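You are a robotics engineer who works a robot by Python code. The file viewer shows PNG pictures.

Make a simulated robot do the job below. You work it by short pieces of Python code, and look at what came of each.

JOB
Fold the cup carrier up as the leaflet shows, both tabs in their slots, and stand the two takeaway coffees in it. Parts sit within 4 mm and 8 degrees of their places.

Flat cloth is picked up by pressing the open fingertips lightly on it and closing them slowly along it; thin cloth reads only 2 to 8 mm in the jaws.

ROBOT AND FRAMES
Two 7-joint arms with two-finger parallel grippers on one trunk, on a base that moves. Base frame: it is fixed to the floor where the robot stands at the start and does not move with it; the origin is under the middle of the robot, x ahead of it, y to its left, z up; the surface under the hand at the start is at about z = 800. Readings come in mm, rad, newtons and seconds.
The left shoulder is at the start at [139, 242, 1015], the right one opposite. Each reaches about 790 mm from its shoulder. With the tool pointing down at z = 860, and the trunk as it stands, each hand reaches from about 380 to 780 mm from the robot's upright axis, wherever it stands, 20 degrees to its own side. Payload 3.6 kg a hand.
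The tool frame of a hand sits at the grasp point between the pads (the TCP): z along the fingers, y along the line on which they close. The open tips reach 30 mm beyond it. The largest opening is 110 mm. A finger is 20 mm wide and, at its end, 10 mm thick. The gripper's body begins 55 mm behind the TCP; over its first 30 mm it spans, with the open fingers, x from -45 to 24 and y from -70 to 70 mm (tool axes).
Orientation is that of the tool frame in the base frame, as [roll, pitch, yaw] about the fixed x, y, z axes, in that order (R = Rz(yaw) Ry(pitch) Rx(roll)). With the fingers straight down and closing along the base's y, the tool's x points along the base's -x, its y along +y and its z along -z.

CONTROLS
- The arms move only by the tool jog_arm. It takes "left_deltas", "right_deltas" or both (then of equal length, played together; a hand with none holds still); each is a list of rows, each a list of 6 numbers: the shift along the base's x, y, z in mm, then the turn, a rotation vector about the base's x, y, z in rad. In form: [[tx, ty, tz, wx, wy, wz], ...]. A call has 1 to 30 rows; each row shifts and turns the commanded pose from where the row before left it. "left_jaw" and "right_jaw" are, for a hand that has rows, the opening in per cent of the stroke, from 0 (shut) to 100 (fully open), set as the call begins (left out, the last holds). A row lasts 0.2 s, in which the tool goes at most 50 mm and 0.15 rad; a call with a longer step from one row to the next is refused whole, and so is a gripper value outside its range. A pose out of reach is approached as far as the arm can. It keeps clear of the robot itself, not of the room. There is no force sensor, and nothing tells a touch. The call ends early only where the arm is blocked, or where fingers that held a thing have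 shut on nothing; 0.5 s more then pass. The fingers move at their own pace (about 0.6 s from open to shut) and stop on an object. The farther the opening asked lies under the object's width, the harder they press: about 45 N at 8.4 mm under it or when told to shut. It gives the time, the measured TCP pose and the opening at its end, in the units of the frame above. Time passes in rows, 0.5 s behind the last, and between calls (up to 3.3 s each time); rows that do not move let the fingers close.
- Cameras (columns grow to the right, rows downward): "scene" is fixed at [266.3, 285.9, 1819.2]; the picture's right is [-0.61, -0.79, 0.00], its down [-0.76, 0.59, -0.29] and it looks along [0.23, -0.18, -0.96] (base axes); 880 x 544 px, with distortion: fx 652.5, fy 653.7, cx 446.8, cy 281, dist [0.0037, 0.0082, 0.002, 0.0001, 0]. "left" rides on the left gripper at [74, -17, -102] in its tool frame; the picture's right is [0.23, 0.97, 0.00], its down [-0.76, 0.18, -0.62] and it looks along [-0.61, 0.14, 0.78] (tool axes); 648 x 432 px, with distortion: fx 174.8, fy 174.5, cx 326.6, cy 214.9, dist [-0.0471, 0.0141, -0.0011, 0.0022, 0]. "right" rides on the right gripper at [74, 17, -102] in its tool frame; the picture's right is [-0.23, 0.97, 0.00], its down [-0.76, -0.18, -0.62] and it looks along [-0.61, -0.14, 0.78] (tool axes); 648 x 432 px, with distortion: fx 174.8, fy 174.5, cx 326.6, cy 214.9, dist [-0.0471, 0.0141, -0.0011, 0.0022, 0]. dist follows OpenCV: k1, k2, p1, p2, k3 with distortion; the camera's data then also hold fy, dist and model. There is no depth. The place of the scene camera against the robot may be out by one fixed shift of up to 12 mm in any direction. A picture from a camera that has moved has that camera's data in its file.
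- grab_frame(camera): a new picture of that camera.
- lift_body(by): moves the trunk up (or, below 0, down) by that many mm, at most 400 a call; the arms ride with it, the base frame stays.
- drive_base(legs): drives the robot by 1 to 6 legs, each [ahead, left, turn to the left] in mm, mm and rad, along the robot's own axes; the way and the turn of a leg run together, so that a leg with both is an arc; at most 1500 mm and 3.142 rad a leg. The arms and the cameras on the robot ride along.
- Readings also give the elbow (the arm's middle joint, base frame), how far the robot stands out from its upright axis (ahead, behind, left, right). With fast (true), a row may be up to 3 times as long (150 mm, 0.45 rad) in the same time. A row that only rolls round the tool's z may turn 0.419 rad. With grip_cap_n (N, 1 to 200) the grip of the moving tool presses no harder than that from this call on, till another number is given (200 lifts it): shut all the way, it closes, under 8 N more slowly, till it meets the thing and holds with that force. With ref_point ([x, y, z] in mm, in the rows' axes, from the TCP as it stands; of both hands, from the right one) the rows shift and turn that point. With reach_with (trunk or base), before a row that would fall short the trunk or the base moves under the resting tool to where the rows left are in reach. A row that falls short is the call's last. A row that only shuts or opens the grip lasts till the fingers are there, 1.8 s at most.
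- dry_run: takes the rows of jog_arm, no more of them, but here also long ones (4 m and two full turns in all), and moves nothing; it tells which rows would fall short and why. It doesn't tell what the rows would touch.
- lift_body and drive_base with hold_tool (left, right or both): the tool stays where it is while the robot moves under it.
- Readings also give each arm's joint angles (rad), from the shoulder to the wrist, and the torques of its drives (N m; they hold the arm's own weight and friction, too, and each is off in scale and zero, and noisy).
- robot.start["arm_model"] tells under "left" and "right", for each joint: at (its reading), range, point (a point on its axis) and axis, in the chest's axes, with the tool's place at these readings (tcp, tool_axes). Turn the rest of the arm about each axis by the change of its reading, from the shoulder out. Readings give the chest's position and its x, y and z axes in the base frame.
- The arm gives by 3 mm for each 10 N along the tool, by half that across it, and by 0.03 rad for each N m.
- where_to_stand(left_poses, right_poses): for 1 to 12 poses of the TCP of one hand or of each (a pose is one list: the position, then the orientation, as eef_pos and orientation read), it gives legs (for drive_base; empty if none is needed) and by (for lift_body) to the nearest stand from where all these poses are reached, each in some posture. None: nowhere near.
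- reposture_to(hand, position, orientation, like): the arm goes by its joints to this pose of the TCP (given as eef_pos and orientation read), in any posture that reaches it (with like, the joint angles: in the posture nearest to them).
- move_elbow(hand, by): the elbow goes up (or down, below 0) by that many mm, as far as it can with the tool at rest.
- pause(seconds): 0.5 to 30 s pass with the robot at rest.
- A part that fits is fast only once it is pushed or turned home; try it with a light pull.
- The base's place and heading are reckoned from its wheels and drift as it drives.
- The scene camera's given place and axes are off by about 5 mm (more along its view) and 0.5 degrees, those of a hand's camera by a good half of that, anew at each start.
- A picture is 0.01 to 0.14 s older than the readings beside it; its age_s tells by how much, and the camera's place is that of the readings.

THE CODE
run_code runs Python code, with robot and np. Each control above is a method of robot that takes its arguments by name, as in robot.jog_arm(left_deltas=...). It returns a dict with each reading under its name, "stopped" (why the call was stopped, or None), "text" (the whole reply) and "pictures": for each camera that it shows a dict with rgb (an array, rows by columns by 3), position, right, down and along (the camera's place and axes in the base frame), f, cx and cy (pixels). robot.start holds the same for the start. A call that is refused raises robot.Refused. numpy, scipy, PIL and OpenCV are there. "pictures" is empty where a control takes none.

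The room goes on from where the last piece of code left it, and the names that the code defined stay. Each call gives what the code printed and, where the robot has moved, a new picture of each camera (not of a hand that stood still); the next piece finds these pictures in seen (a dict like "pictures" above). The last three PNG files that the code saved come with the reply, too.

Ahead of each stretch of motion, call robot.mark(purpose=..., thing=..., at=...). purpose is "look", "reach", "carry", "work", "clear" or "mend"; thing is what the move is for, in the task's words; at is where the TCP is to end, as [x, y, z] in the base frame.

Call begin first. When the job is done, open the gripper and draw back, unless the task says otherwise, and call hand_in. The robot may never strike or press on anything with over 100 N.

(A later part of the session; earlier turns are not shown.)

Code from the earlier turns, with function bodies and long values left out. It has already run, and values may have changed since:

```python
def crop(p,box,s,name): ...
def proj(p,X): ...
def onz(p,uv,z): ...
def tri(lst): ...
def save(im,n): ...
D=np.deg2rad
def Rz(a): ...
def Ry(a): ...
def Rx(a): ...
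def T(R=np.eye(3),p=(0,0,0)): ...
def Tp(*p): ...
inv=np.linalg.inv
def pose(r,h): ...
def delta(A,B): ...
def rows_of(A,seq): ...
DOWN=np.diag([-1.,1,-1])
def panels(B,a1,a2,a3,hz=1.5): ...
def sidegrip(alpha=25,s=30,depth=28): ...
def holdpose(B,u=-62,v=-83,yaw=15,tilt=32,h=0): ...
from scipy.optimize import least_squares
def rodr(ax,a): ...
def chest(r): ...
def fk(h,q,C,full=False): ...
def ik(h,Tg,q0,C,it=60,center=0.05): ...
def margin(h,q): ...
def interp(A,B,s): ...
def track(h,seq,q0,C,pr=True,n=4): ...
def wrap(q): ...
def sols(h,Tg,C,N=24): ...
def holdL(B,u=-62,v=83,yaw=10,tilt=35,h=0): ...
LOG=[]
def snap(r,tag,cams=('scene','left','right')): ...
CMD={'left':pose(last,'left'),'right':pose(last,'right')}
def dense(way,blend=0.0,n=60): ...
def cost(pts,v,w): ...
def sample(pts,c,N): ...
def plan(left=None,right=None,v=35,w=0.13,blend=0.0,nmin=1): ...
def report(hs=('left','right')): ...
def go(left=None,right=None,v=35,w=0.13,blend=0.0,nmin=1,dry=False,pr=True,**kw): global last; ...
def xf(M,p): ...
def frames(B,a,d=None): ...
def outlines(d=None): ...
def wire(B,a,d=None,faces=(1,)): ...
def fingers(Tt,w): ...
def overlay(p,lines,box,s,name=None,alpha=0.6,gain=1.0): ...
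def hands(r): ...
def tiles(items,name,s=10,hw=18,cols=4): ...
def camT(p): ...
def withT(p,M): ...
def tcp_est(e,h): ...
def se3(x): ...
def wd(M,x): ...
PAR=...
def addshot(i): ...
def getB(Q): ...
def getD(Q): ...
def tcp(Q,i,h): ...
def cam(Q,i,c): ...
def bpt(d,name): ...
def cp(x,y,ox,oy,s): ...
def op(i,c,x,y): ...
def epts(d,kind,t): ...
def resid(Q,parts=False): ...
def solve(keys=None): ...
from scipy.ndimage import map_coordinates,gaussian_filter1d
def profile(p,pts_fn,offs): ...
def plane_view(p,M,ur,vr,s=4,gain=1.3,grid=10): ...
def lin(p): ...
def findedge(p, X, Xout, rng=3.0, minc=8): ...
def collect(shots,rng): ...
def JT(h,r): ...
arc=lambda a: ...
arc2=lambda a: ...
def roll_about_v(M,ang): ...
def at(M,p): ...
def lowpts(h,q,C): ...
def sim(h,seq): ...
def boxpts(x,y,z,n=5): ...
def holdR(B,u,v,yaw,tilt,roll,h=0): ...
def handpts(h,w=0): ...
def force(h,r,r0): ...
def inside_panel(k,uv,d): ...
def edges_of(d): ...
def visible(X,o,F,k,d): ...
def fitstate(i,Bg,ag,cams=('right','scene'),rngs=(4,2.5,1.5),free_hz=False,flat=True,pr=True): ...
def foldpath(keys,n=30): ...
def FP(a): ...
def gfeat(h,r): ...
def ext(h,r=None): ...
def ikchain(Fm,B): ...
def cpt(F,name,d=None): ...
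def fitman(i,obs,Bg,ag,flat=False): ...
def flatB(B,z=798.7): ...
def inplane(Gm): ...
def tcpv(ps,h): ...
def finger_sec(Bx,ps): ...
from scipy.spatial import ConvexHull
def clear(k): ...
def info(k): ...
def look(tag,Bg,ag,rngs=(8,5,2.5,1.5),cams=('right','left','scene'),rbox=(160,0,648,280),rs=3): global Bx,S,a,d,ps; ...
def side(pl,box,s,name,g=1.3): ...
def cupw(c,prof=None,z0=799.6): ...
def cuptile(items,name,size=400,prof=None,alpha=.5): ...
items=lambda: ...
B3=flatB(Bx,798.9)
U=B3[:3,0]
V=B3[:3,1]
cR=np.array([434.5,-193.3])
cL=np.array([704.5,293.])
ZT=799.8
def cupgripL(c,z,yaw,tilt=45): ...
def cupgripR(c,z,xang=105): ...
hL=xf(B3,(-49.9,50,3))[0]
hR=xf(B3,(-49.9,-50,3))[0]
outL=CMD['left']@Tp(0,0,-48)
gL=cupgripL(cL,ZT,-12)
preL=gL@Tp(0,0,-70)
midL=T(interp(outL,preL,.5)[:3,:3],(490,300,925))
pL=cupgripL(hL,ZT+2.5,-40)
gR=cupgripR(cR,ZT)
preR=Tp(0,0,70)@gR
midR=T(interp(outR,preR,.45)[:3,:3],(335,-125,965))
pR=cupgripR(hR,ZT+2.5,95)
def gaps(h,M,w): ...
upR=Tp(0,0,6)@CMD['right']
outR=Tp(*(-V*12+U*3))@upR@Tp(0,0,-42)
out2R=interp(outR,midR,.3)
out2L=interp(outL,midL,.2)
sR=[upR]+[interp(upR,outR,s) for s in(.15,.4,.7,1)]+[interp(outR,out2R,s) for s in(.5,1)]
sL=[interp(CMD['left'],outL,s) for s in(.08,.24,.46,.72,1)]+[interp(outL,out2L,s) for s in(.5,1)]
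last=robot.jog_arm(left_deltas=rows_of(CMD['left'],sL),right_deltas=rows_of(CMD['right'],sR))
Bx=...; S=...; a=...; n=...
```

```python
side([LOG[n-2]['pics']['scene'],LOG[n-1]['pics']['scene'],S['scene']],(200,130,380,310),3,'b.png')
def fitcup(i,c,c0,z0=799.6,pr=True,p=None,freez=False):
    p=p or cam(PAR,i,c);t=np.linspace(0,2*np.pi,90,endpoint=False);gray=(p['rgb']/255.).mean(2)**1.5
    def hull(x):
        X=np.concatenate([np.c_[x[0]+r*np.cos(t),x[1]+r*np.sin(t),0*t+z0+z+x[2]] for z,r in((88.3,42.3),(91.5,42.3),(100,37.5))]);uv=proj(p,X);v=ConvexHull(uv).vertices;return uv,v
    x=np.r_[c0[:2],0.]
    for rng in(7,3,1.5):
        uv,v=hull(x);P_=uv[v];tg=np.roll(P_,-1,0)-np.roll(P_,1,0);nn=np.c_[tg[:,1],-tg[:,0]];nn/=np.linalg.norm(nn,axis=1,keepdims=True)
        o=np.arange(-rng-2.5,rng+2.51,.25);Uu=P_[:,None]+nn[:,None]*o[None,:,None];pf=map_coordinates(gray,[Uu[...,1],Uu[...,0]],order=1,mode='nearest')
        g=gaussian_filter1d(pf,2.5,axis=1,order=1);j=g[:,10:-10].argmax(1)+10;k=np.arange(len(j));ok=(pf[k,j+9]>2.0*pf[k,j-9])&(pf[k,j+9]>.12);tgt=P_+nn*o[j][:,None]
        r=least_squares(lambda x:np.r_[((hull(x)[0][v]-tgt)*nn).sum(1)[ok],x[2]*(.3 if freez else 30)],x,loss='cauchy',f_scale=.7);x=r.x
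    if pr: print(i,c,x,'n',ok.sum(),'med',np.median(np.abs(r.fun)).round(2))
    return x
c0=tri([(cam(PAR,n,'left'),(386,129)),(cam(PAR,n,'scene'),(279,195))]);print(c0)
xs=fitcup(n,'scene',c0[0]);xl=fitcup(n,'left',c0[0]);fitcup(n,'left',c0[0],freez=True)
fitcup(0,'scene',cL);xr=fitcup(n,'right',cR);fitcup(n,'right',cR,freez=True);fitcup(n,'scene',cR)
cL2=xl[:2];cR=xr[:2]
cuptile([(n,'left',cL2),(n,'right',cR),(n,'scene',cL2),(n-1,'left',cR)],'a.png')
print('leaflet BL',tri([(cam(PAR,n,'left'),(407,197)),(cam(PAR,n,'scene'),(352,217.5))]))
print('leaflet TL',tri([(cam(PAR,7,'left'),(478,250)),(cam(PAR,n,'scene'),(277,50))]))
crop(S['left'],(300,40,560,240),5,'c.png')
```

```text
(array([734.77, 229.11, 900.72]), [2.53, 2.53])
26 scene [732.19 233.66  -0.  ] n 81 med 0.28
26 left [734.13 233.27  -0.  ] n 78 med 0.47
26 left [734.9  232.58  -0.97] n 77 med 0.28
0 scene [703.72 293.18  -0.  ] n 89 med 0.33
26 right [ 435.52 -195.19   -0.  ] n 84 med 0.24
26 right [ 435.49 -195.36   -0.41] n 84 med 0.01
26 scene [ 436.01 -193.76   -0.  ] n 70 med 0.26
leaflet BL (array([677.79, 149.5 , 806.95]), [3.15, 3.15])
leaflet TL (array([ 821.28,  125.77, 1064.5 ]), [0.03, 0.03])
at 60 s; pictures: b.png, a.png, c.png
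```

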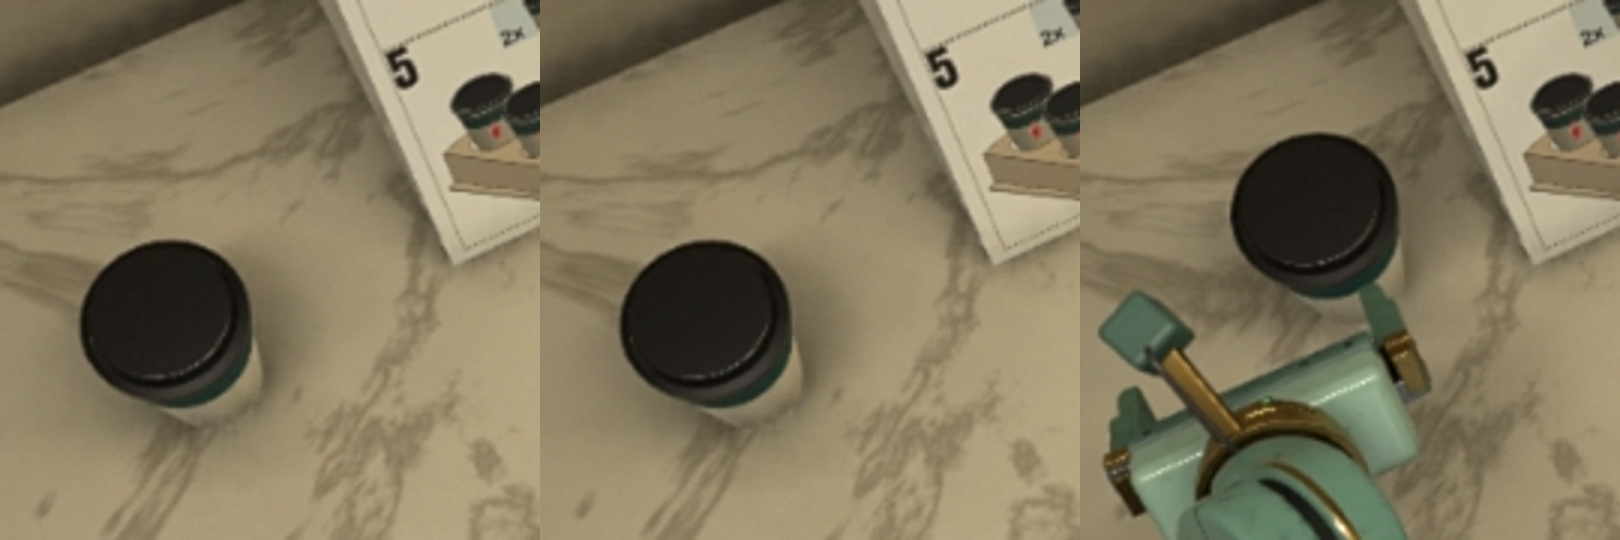

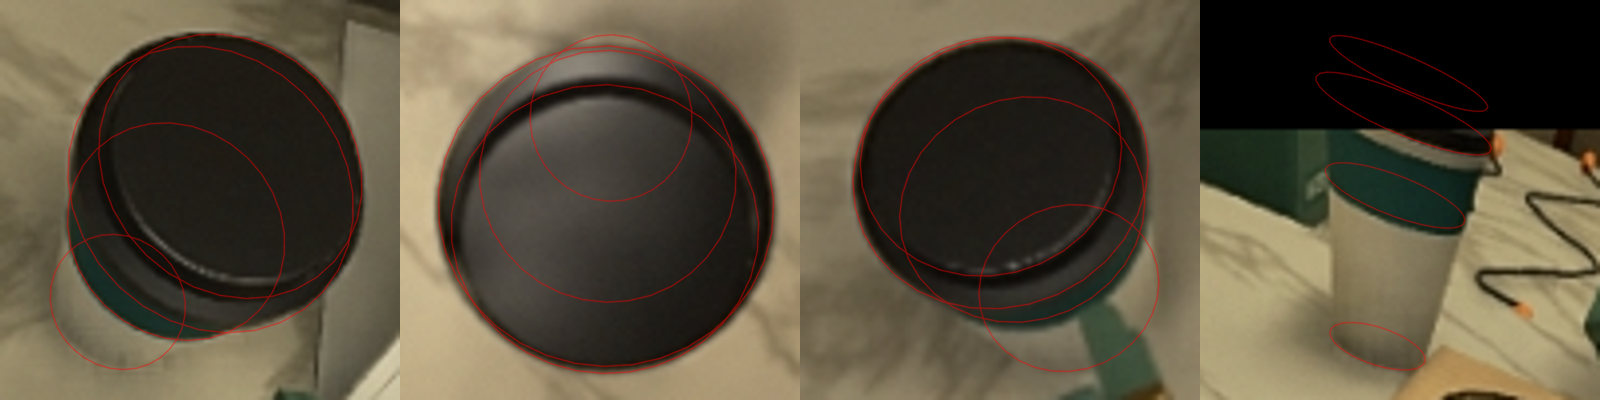

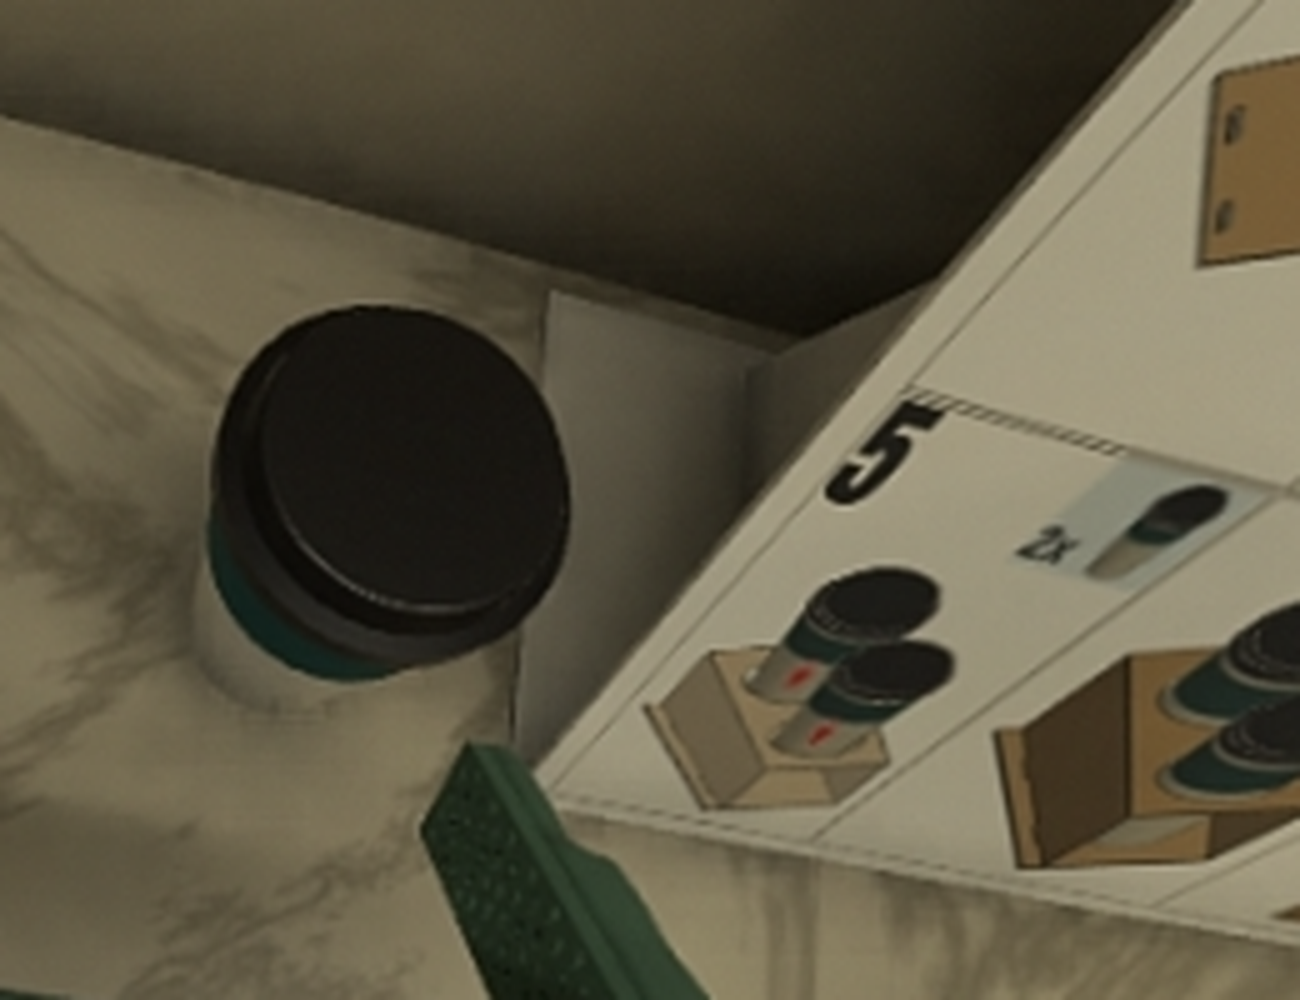

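```python
S=snap(last,'recheck');n=len(LOG)-1
xs=fitcup(n,'scene',cL2);xl=fitcup(n,'left',cL2)
cL=0.7*xl[:2]+0.3*xs[:2]
B4=flatB(Bx,798.9);hL=xf(B4,(-50.2,50,3))[0];hR=xf(B4,(-50.2,-50,3))[0]
gL=cupgripL(cL,ZT,-22,55);preL=gL@Tp(0,0,-68);pL=cupgripL(hL,ZT+2.5,-42,55)
liftL=Tp(-25,8,45)@gL
r=go([preL,gL,liftL,Tp(0,0,80)@pL,pL],dry=True)
if 'every row' in r['text']:
    robot.mark(purpose='reach',thing='takeaway coffee',at=gL[:3,3].tolist())
    go([preL],v=22,pr=False)
    S=snap(last,'precup2');n=len(LOG)-1
    xl=fitcup(n,'left',cL)
    if np.linalg.norm(xl[:2]-cL)<4:
        cL=.5*(cL+xl[:2]);gL=cupgripL(cL,ZT,-22,55)
        go([gL],v=18)
        S=snap(last,'atcup');n=len(LOG)-1
        xl=fitcup(n,'left',cL);print('rim centre in tool',xf(inv(tcp(PAR,n,'left')),(xl[0],xl[1],ZT+90)))
        cuptile([(n,'left',xl),(n,'scene',xl)],'a.png')
```

```text
27 scene [742.51 212.15   0.  ] n 66 med 0.26
27 left [739.01 223.86   0.  ] n 42 med 0.92
19 every row is in reach
Traceback (most recent call last):
  File "code45", line 13, in <module>
    xl=fitcup(n,'left',cL)
  File "code44", line 12, in fitcup
    r=least_squares(lambda x:np.r_[((hull(x)[0][v]-tgt)*nn).sum(1)[ok],x[2]*(.3 if freez else 30)],x,loss='cauchy',f_scale=.7);x=r.x
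  File "code44", line 12, in <lambda>
    r=least_squares(lambda x:np.r_[((hull(x)[0][v]-tgt)*nn).sum(1)[ok],x[2]*(.3 if freez else 30)],x,loss='cauchy',f_scale=.7);x=r.x
                                     ~~~~^^^
  File "code44", line 6, in hull
    X=np.concatenate([np.c_[x[0]+r*np.cos(t),x[1]+r*np.sin(t),0*t+z0+z+x[2]] for z,r in((88.3,42.3),(91.5,42.3),(100,37.5))]);uv=proj(p,X);v=ConvexHull(uv).vertices;return uv,v
                                                                                                                                             ~~~~~~~~~~^^^^
scipy.spatial._qhull.QhullError: QH6421 qhull internal error (qh_maxsimplex): qh.MAXwidth required for qh_maxsimplex.  Used to estimate determinate

While executing:  | qhull i Qt
Options selected for Qhull 2020.2.r 2020/08/31:
  run-id 1905740192  incidence  Qtriangulate  _pre-merge  _zero-centrum
  _max-width  0  Error-roundoff 8.6e-12  _one-merge 4.3e-11
  _near-inside 2.1e-10  Visible-distance 1.7e-11  U-max-coplanar 1.7e-11
  Width-outside 3.4e-11  _wide-facet 1e-10  _maxoutside 5.1e-11

A Qhull internal error has occurred.  Please send the input and output to
qhull_bug@qhull.org. If you can duplicate the error with logging ('T4z'), please
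include the log file.
at 62 s; pictures: scene, left
```

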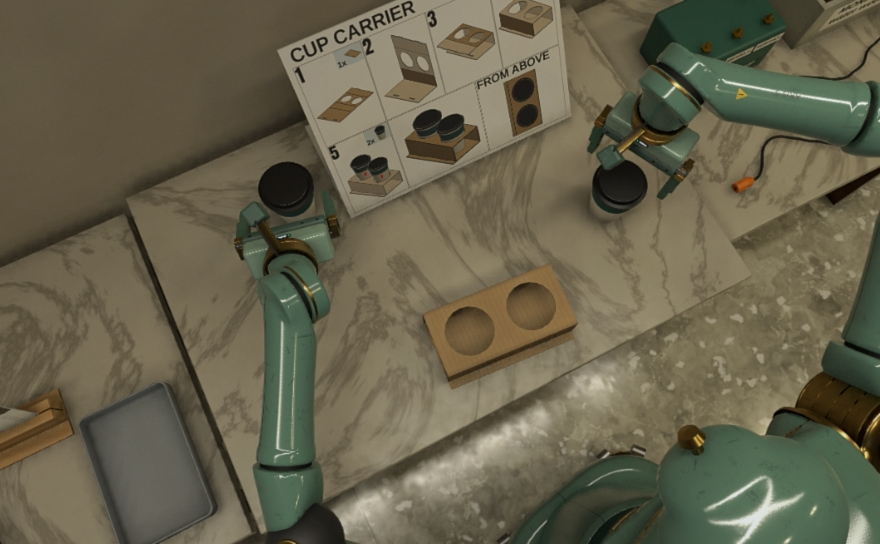

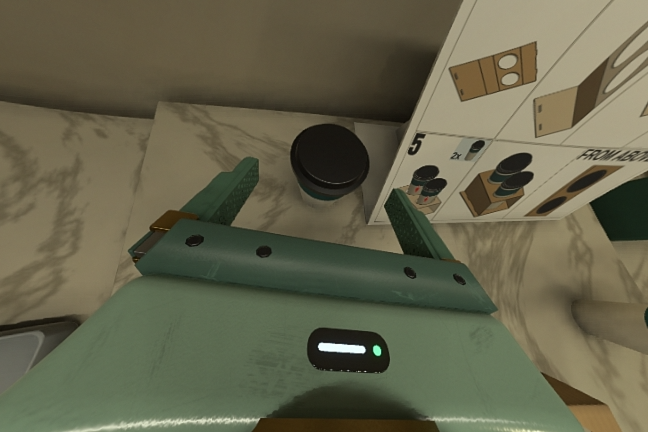

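```python
S=snap(last,'recheck2');n=len(LOG)-1
for i in(27,28,n): xs=fitcup(i,'scene',(742.5,212))
xl=fitcup(n,'left',xs);fitcup(28,'left',xs);fitcup(27,'left',xs)
cuptile([(n,'left',xl),(n,'scene',xl)],'a.png')
report(('left',))
BL=tri([(cam(PAR,n,'left'),(367.5,223.5)),(cam(PAR,n,'scene'),(352,217.5)),(cam(PAR,26,'left'),(407,197))]);print(BL)
LE=np.linspace([678.5,149.5,806],[821.3,125.8,1064.5],100)
overlay(cam(PAR,n,'left'),[(LE,(255,0,0))]+cupw(xl),(240,0,520,260),4,'b.png')
overlay(cam(PAR,n,'scene'),[(LE,(255,0,0))]+cupw(xl),(200,30,420,280),4,'c.png')
bb,ff=handpts('left',110);ex=boxpts((-12,12),(-78,78),(-75,-45),4)
for yaw in(-22,-30,-38):
  for tilt in(55,62):
    g=cupgripL(xl,ZT,yaw,tilt)
    dm=min(np.linalg.norm(xf(M,np.r_[bb,boxpts((-10,10),(-65,65),(0,30),6),boxpts((-10,10),(-71,71),(-55,0),9),ex])[:,None]-LE[None],axis=2).min() for M in dense([CMD['left'],g],0,8))
    print(yaw,tilt,'gap %.0f'%dm,'reach',np.linalg.norm(xf(g,(0,0,-190))[0]-[12,340,1015]).round())
```

```text
27 scene [742.47 212.11   0.  ] n 66 med 0.23
28 scene [742.48 212.11   0.  ] n 65 med 0.22
29 scene [742.5  212.07   0.  ] n 65 med 0.21
29 left [742.86 213.64  -0.  ] n 73 med 0.43
28 left [742.71 213.7    0.  ] n 82 med 0.46
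27 left [743.22 215.48  -0.  ] n 55 med 0.29
left pos [680.7 242.7 935.3] meas-cmd [-0.12 -1.58  0.76  0.2  -0.09 -0.04] w 109.6 
   q [ 1.75  0.48 -1.17  1.23 -2.43  1.07  0.09] tq [17.86  0.5   6.42  1.97 -0.26 -0.71  0.01] elb [304.9, 459.2, 982.4]
chest [-5.2, 98.5, 1019.4] t 62.2 stopped None
(array([677.93, 150.36, 805.39]), [2.64, 2.49, 4.18])
-22 55 gap 8 reach 583.0
-22 62 gap 8 reach 571.0
-30 55 gap 7 reach 591.0
-30 62 gap 7 reach 580.0
-38 55 gap 7 reach 602.0
-38 62 gap 7 reach 593.0
at 62 s; pictures: a.png, b.png, c.png
```

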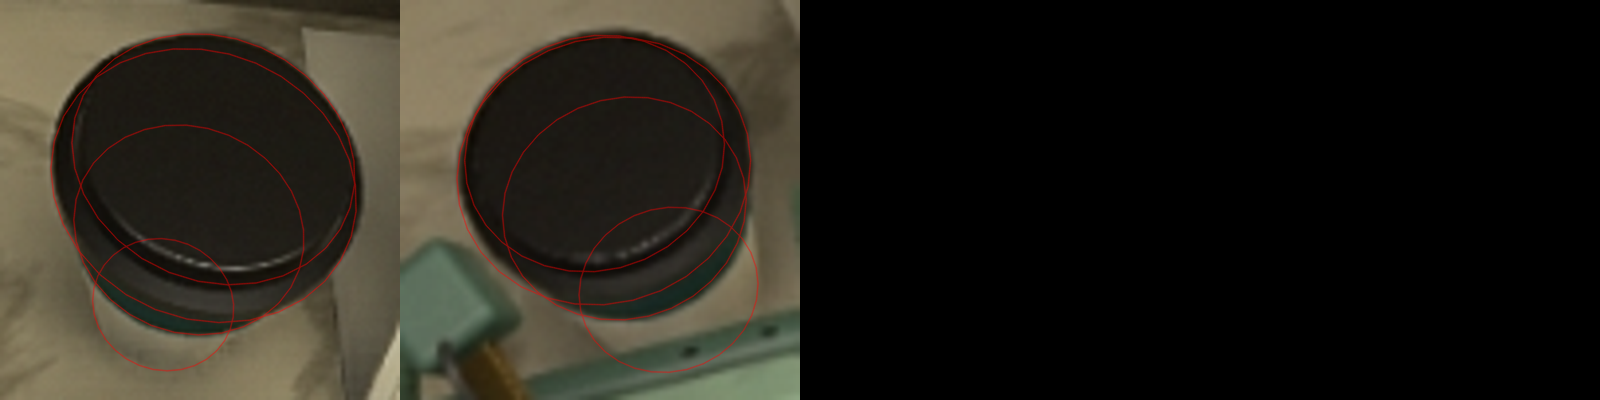

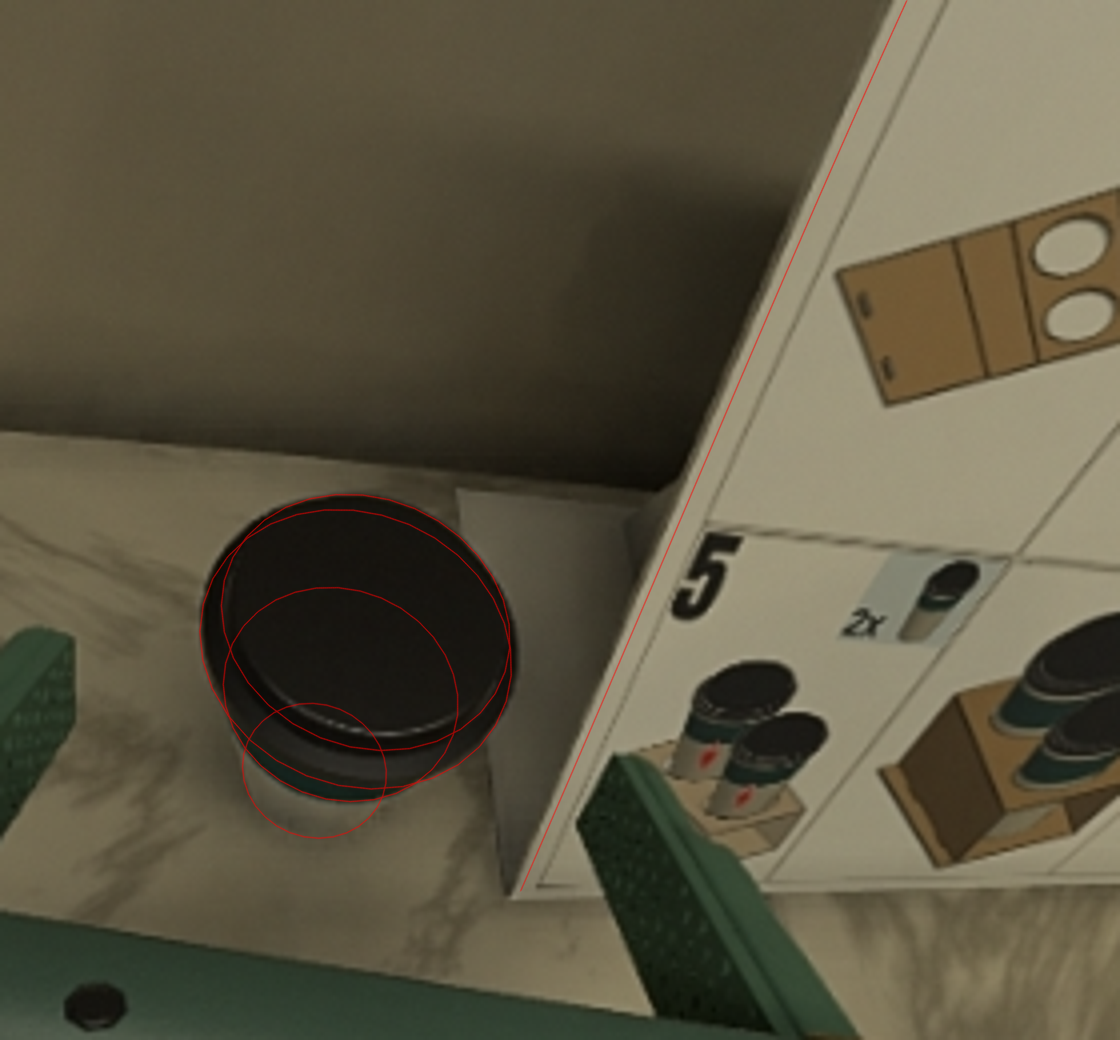

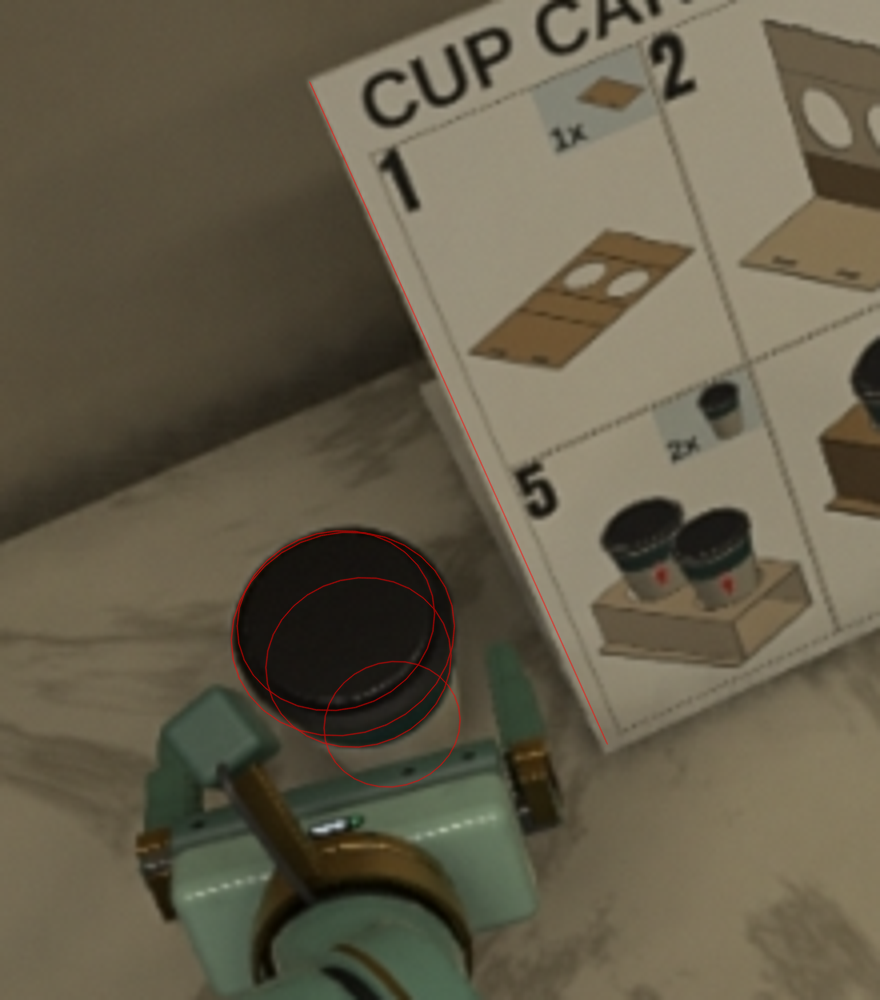

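```python
cL=np.array([742.7,213.3])
CMD['left']=Tp(*(0.7*delta(CMD['left'],tcp(PAR,n,'left'))[:3]))@CMD['left']
gL=cupgripL(cL,ZT,-22,57);pL=cupgripL(hL,ZT+2.5,-42,57);liftL=Tp(-25,10,45)@gL
w1=gL@Tp(0,0,-48)
r=go([w1,gL,liftL,Tp(0,0,80)@pL,pL],dry=True)
if 'every row' in r['text']:
    robot.mark(purpose='reach',thing='takeaway coffee',at=gL[:3,3].tolist())
    go([w1,gL],v=14,blend=.3,left_jaw=88)
    S=snap(last,'atcup');n=len(LOG)-1
    cuptile([(n,'left',cL),(n,'scene',cL)],'a.png')
    xl=fitcup(n,'left',cL);print('rim centre in tool',xf(inv(tcp(PAR,n,'left')),(xl[0],xl[1],ZT+90)))
```

```text
17 every row is in reach
rows 7
left pos [735.7 216.2 893.7] meas-cmd [ 0.78 -0.24 -1.55  0.21 -0.03 -0.03] w 96.3 
   q [ 1.73  0.23 -1.13  0.78 -2.32  0.84 -0.09] tq [19.31  0.38  4.49  3.1  -0.17 -0.79  0.04] elb [320.6, 386.5, 965.7]
right pos [ 435.5 -192.4  968.8] meas-cmd [ 1.    0.9   1.   -0.08  0.07 -0.09] w 110.0 
   q [ 2.62  0.82 -2.11  1.66 -1.72  1.89 -1.74] tq [15.86 -2.74  8.49 -5.64 -0.12  0.02 -0.07] elb [195.1, -351.4, 1150.8]
chest [-5.1, 98.3, 1019.4] t 63.9 stopped None
30 left [742.96 213.33  -0.  ] n 52 med 0.46
rim centre in tool [[1.08 0.61 8.93]]
at 64 s; pictures: scene, left, a.png
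```

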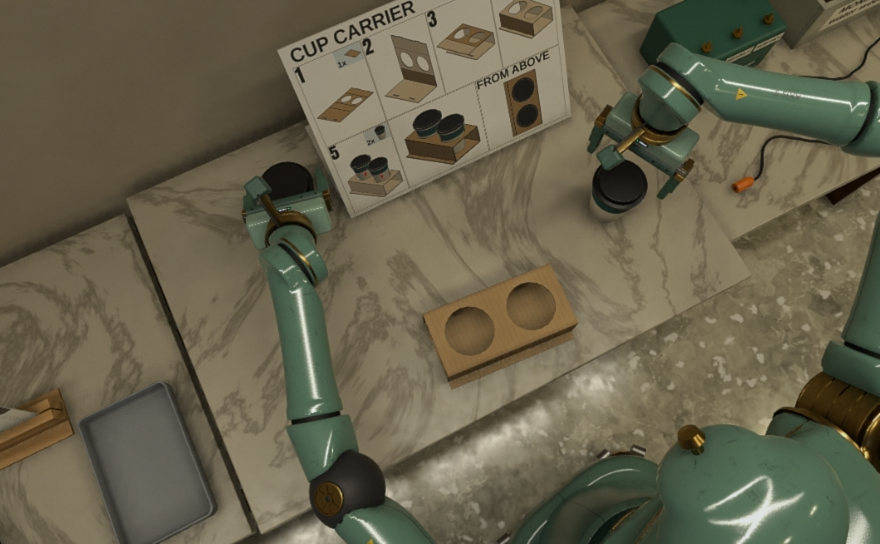

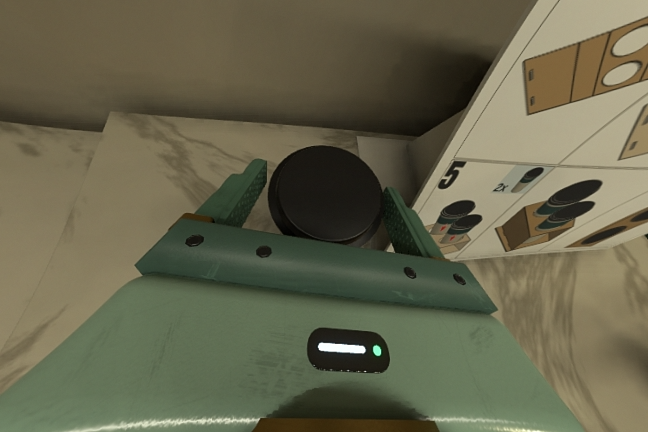

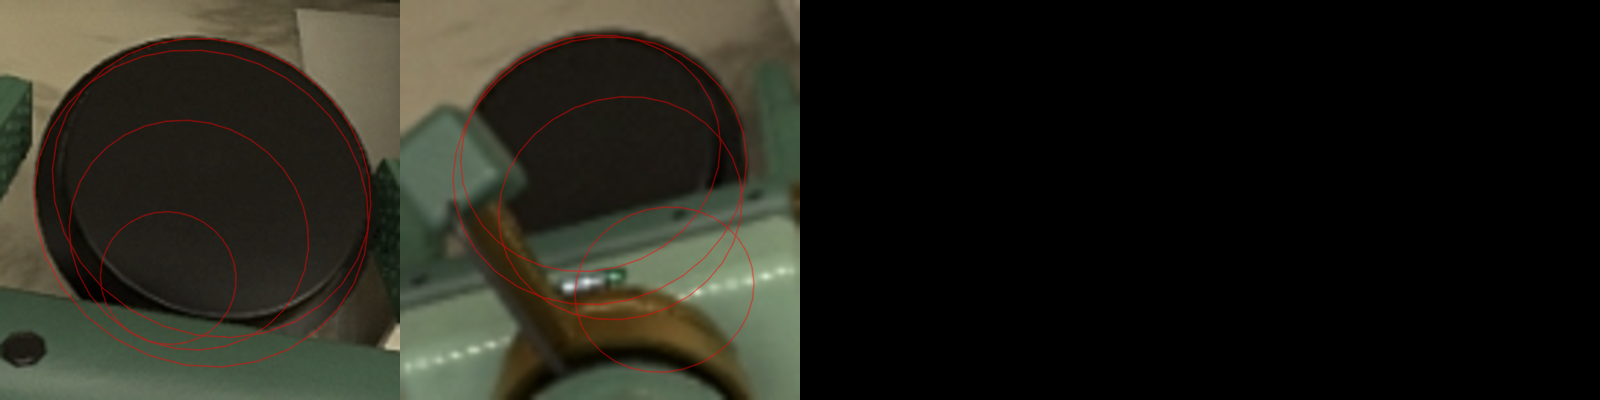

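```python
last=robot.jog_arm(left_deltas=[[0]*6],left_jaw=0,grip_cap_n=15);report(('left',))
S=snap(last,'gripL');n=len(LOG)-1;SgL=S
xl=fitcup(n,'left',cL);CUPL=inv(tcp(PAR,n,'left'))@Tp(xl[0],xl[1],ZT);print(xf(CUPL,(0,0,90)))
hoverL=Tp(0,0,72)@pL
midC=T(interp(liftL,hoverL,.5)[:3,:3],(540,185,985))
print([np.round(xf(inv(B4)@M@CUPL,(0,0,0))[0]).tolist() for M in dense([gL,liftL,midC,hoverL],.4,4)])
br,fr=handpts('right',110);XR=xf(CMD['right'],np.r_[br,fr]);XL=xf(hoverL,np.r_[bb,ff]);print('hands gap',np.linalg.norm(XR[:,None]-XL[None],axis=2).min())
```

```text
left pos [735.5 216.4 894.1] meas-cmd [ 0.58 -0.04 -1.15  0.28  0.06 -0.32] w 83.8 
   q [ 1.73  0.23 -1.13  0.77 -2.32  0.84 -0.09] tq [17.76  0.34  4.13  1.99 -0.12 -0.62  0.02] elb [319.0, 385.0, 969.6]
chest [-5.6, 98.3, 1019.5] t 65.3 stopped None
31 left [743.3  214.12  -0.  ] n 44 med 0.62
[[ 0.88 -0.22  9.38]]
[[254.0, 226.0, 2.0], [249.0, 226.0, 11.0], [244.0, 227.0, 20.0], [238.0, 228.0, 29.0], [226.0, 224.0, 41.0], [202.0, 213.0, 53.0], [166.0, 194.0, 65.0], [156.0, 188.0, 68.0], [146.0, 183.0, 71.0], [136.0, 177.0, 74.0], [96.0, 154.0, 83.0], [59.0, 130.0, 87.0], [25.0, 105.0, 86.0], [-0.0, 87.0, 83.0], [-25.0, 68.0, 80.0], [-50.0, 50.0, 76.0]]
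hands gap 197.12251213544707
at 65 s; pictures: scene, left
```

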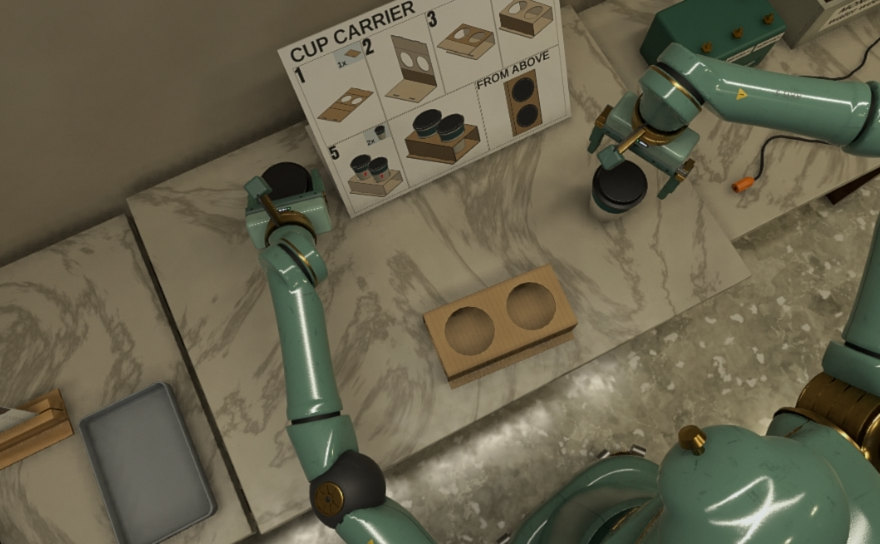

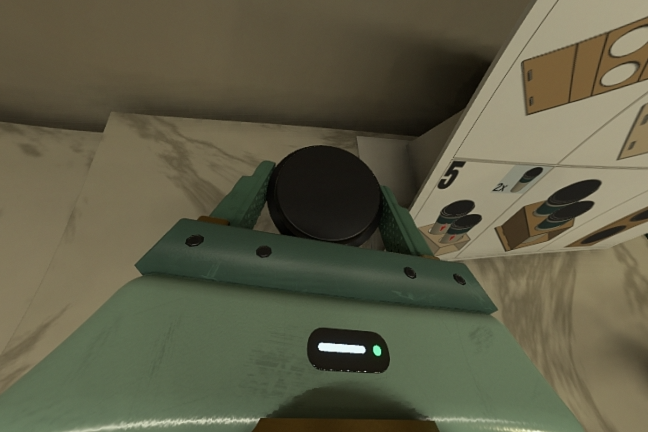

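```python
robot.mark(purpose='carry',thing='takeaway coffee',at=pL[:3,3].tolist())
go([liftL,midC,hoverL],blend=.4,v=24)
S=snap(last,'hoverL');n=len(LOG)-1
Mc=tcp(PAR,n,'left')@CUPL;print('cup by grip',Mc[:3,3],'hole',hL)
xl=fitcup(n,'left',Mc[:2,3],z0=Mc[2,3]-.2,freez=True);fitcup(n-1,'left',cL,freez=True)
side([SgL['left'],S['left']],(220,100,440,270),3.6,'a.png')
ln=wire(B4,(90.4,90,90),faces=(0,))+cupw(Mc[:2,3],z0=Mc[2,3])
overlay(cam(PAR,n,'scene'),ln,(380,230,620,430),5,'b.png',alpha=.35);overlay(cam(PAR,n,'left'),ln,(200,60,520,280),4,'c.png',alpha=.35,gain=1.3);
```

```text
rows 18
left pos [398.8 132.3 966.7] meas-cmd [ 2.54  2.16 -3.05  0.26 -0.02 -0.2 ] w 83.8 
   q [ 1.77  0.69 -1.2   2.33 -2.66  1.45  0.53] tq [12.63 -0.32  7.3  -0.7  -0.84 -1.02 -0.03] elb [271.9, 518.1, 988.7]
right pos [ 435.5 -192.2  968.8] meas-cmd [ 1.    1.1   1.   -0.02  0.09 -0.09] w 110.0 
   q [ 2.61  0.82 -2.11  1.66 -1.72  1.88 -1.74] tq [16.39 -2.5   8.43 -5.42 -0.16  0.   -0.04] elb [197.5, -353.0, 1153.0]
chest [-7.0, 97.6, 1021.9] t 69.4 stopped None
cup by grip [404.78 127.08 872.27] hole [402.49 124.53 801.9 ]
32 left [404.98 126.35  -0.65] n 54 med 0.4
31 left [744.69 213.53  -1.68] n 44 med 0.48
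at 69 s; pictures: scene, left, a.png, b.png, c.png
```

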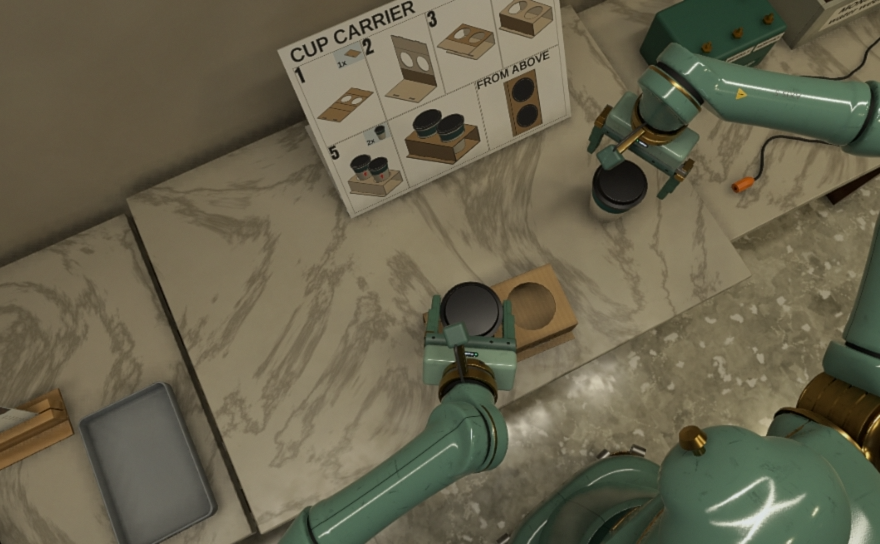

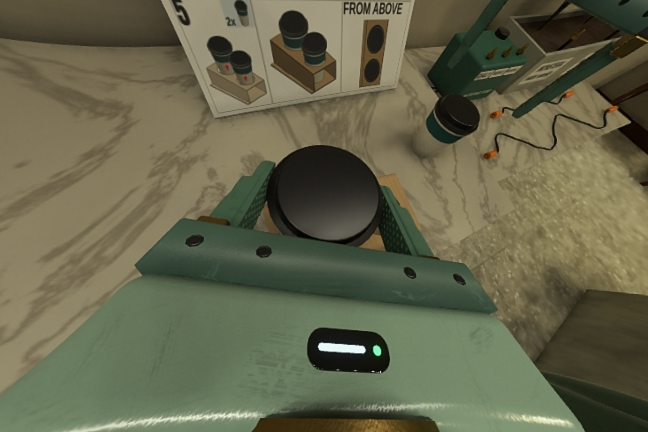

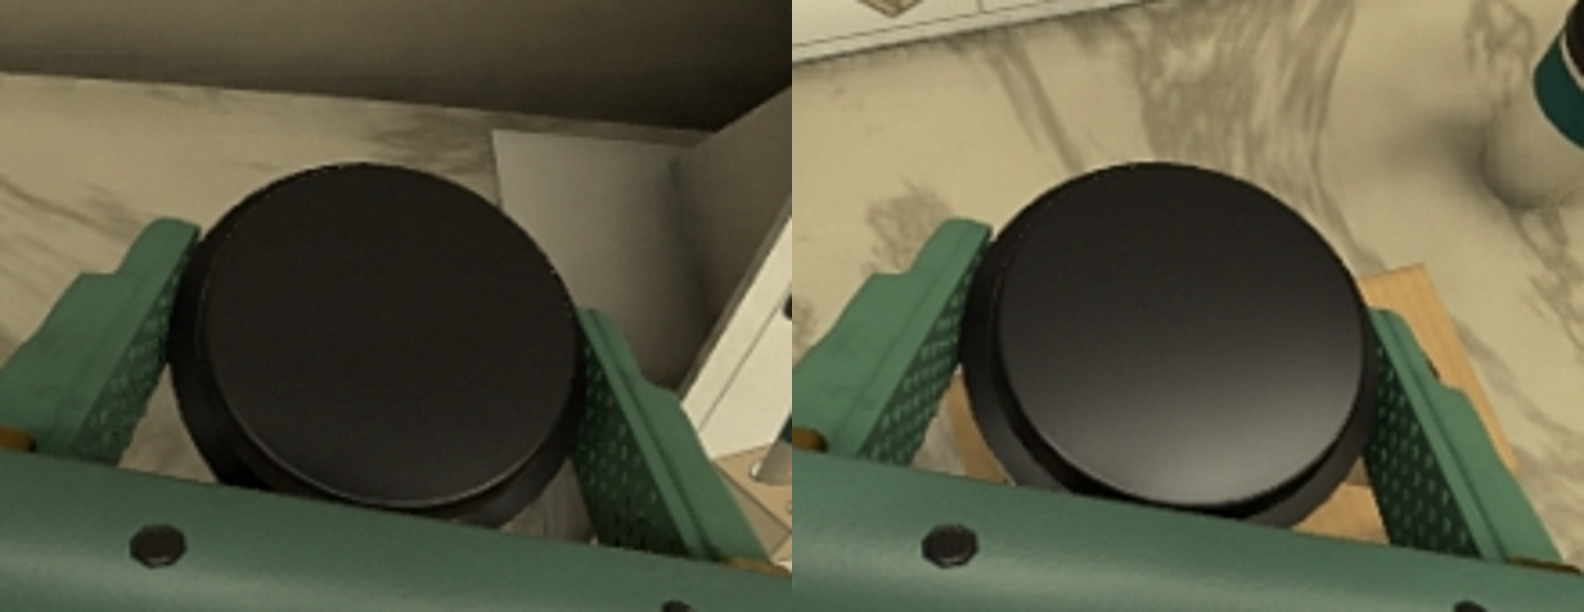

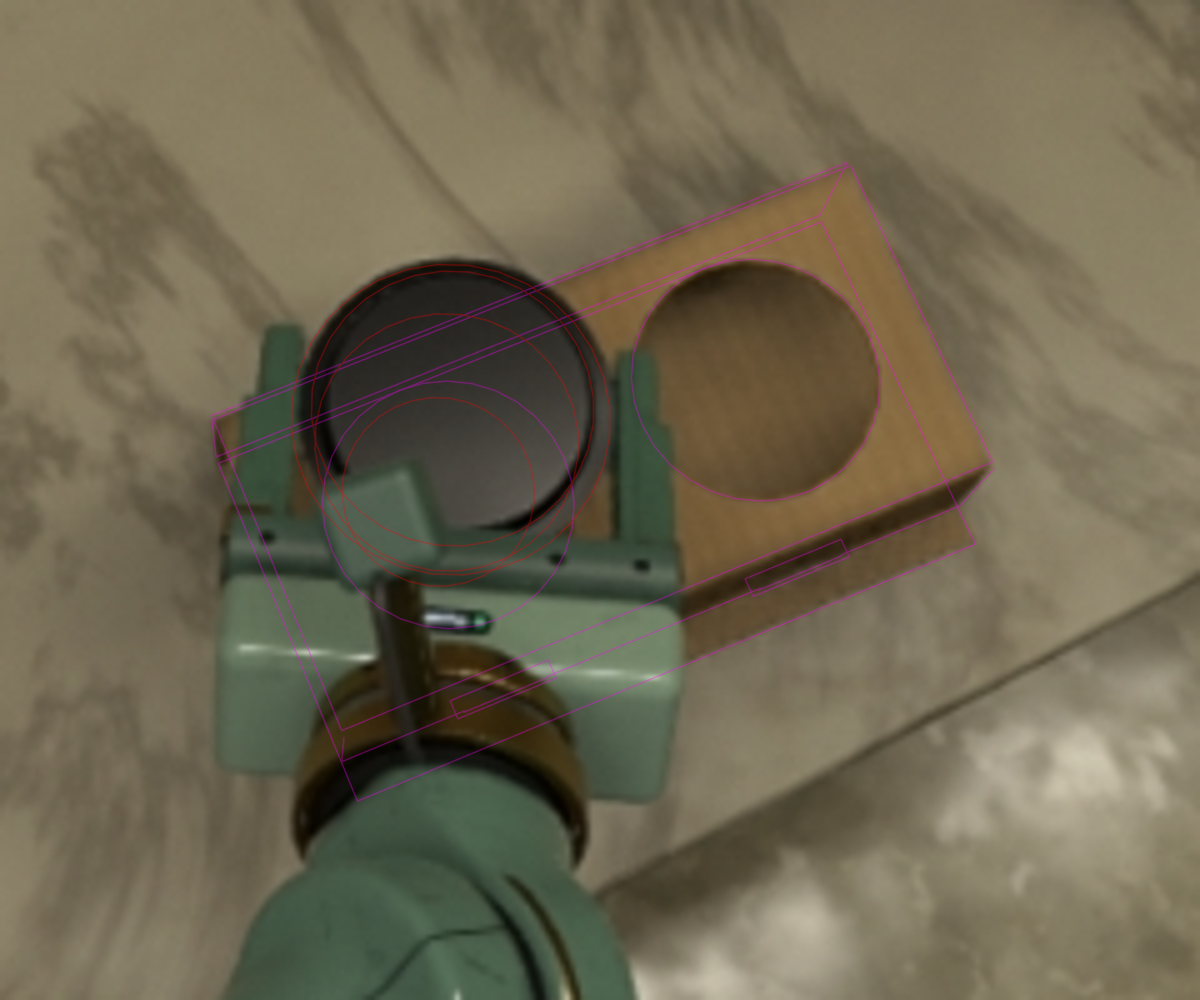

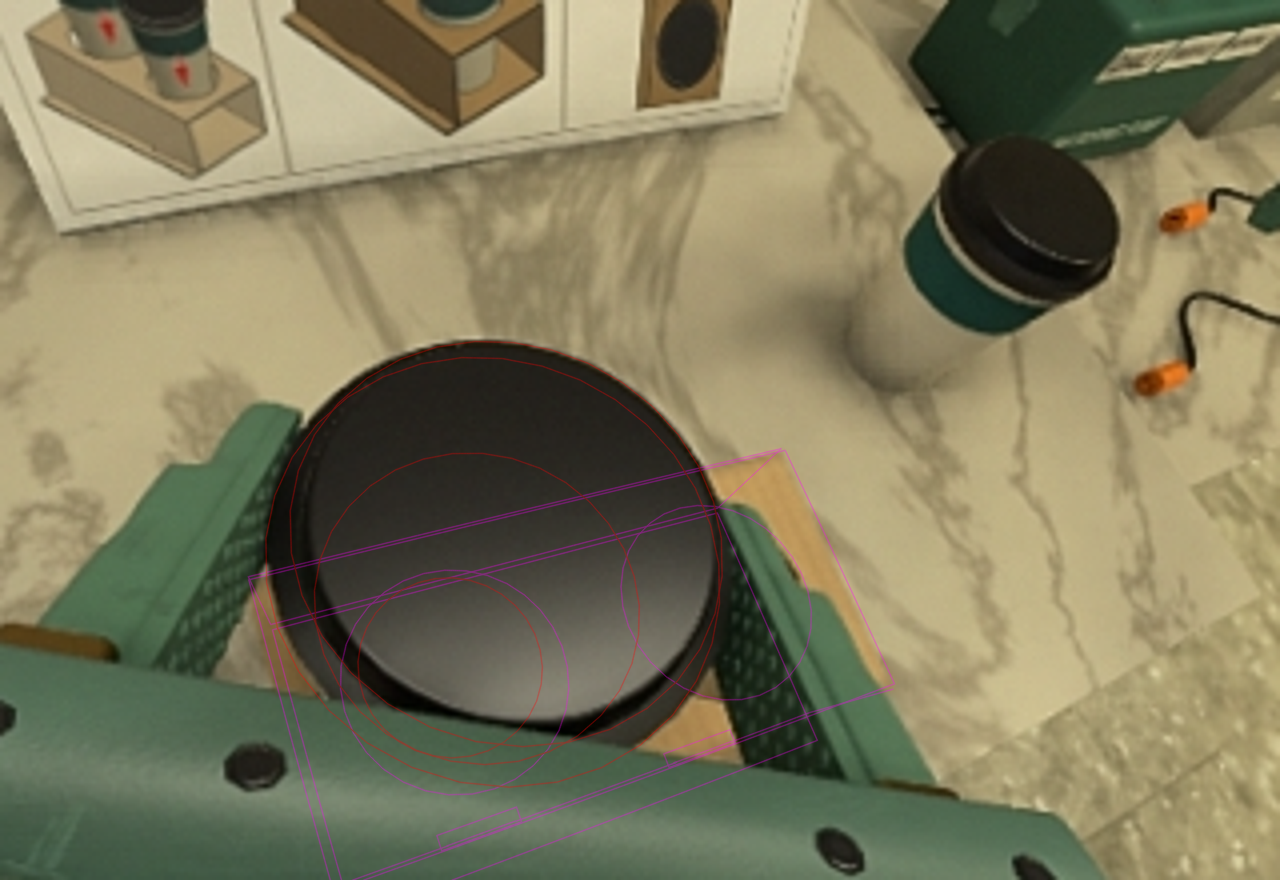

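```python
r0=last
A0=CMD['left'];steps=[(.5,4),(1,12),(1,24),(1,37),(1,49),(1,58),(1,64),(1,68),(1,70.3),(1,71.4)]
sL=[Tp(-2.4*f,-2.2*f,-z)@A0 for f,z in steps]
last=robot.jog_arm(left_deltas=rows_of(A0,sL));CMD['left']=sL[-1];report(('left',));print(force('left',last,r0))
S=snap(last,'placedL');n=len(LOG)-1
Mc=tcp(PAR,n,'left')@CUPL;print('cup by grip',Mc[:3,3],'hole',hL)
ln=wire(B4,(90.4,90,90),faces=(0,))+cupw(Mc[:2,3],z0=Mc[2,3])
overlay(cam(PAR,n,'scene'),ln,(380,230,620,430),5,'b.png',alpha=.35);overlay(cam(PAR,n,'left'),ln,(200,60,520,280),4,'c.png',alpha=.35,gain=1.3);
```

```text
left pos [396.4 129.1 897.6] meas-cmd [ 2.54  1.16 -0.75  0.26 -0.02 -0.08] w 83.8 
   q [ 1.61  0.7  -1.31  2.36 -2.86  1.36  0.59] tq [12.67 -0.21  7.32  1.37 -0.91 -0.9   0.02] elb [259.6, 520.1, 946.2]
chest [-6.9, 97.6, 1021.5] t 71.6 stopped None
[ 6.06 -3.67 -2.34]
cup by grip [402.54 124.3  803.51] hole [402.49 124.53 801.9 ]
at 72 s; pictures: scene, left, b.png, c.png
```

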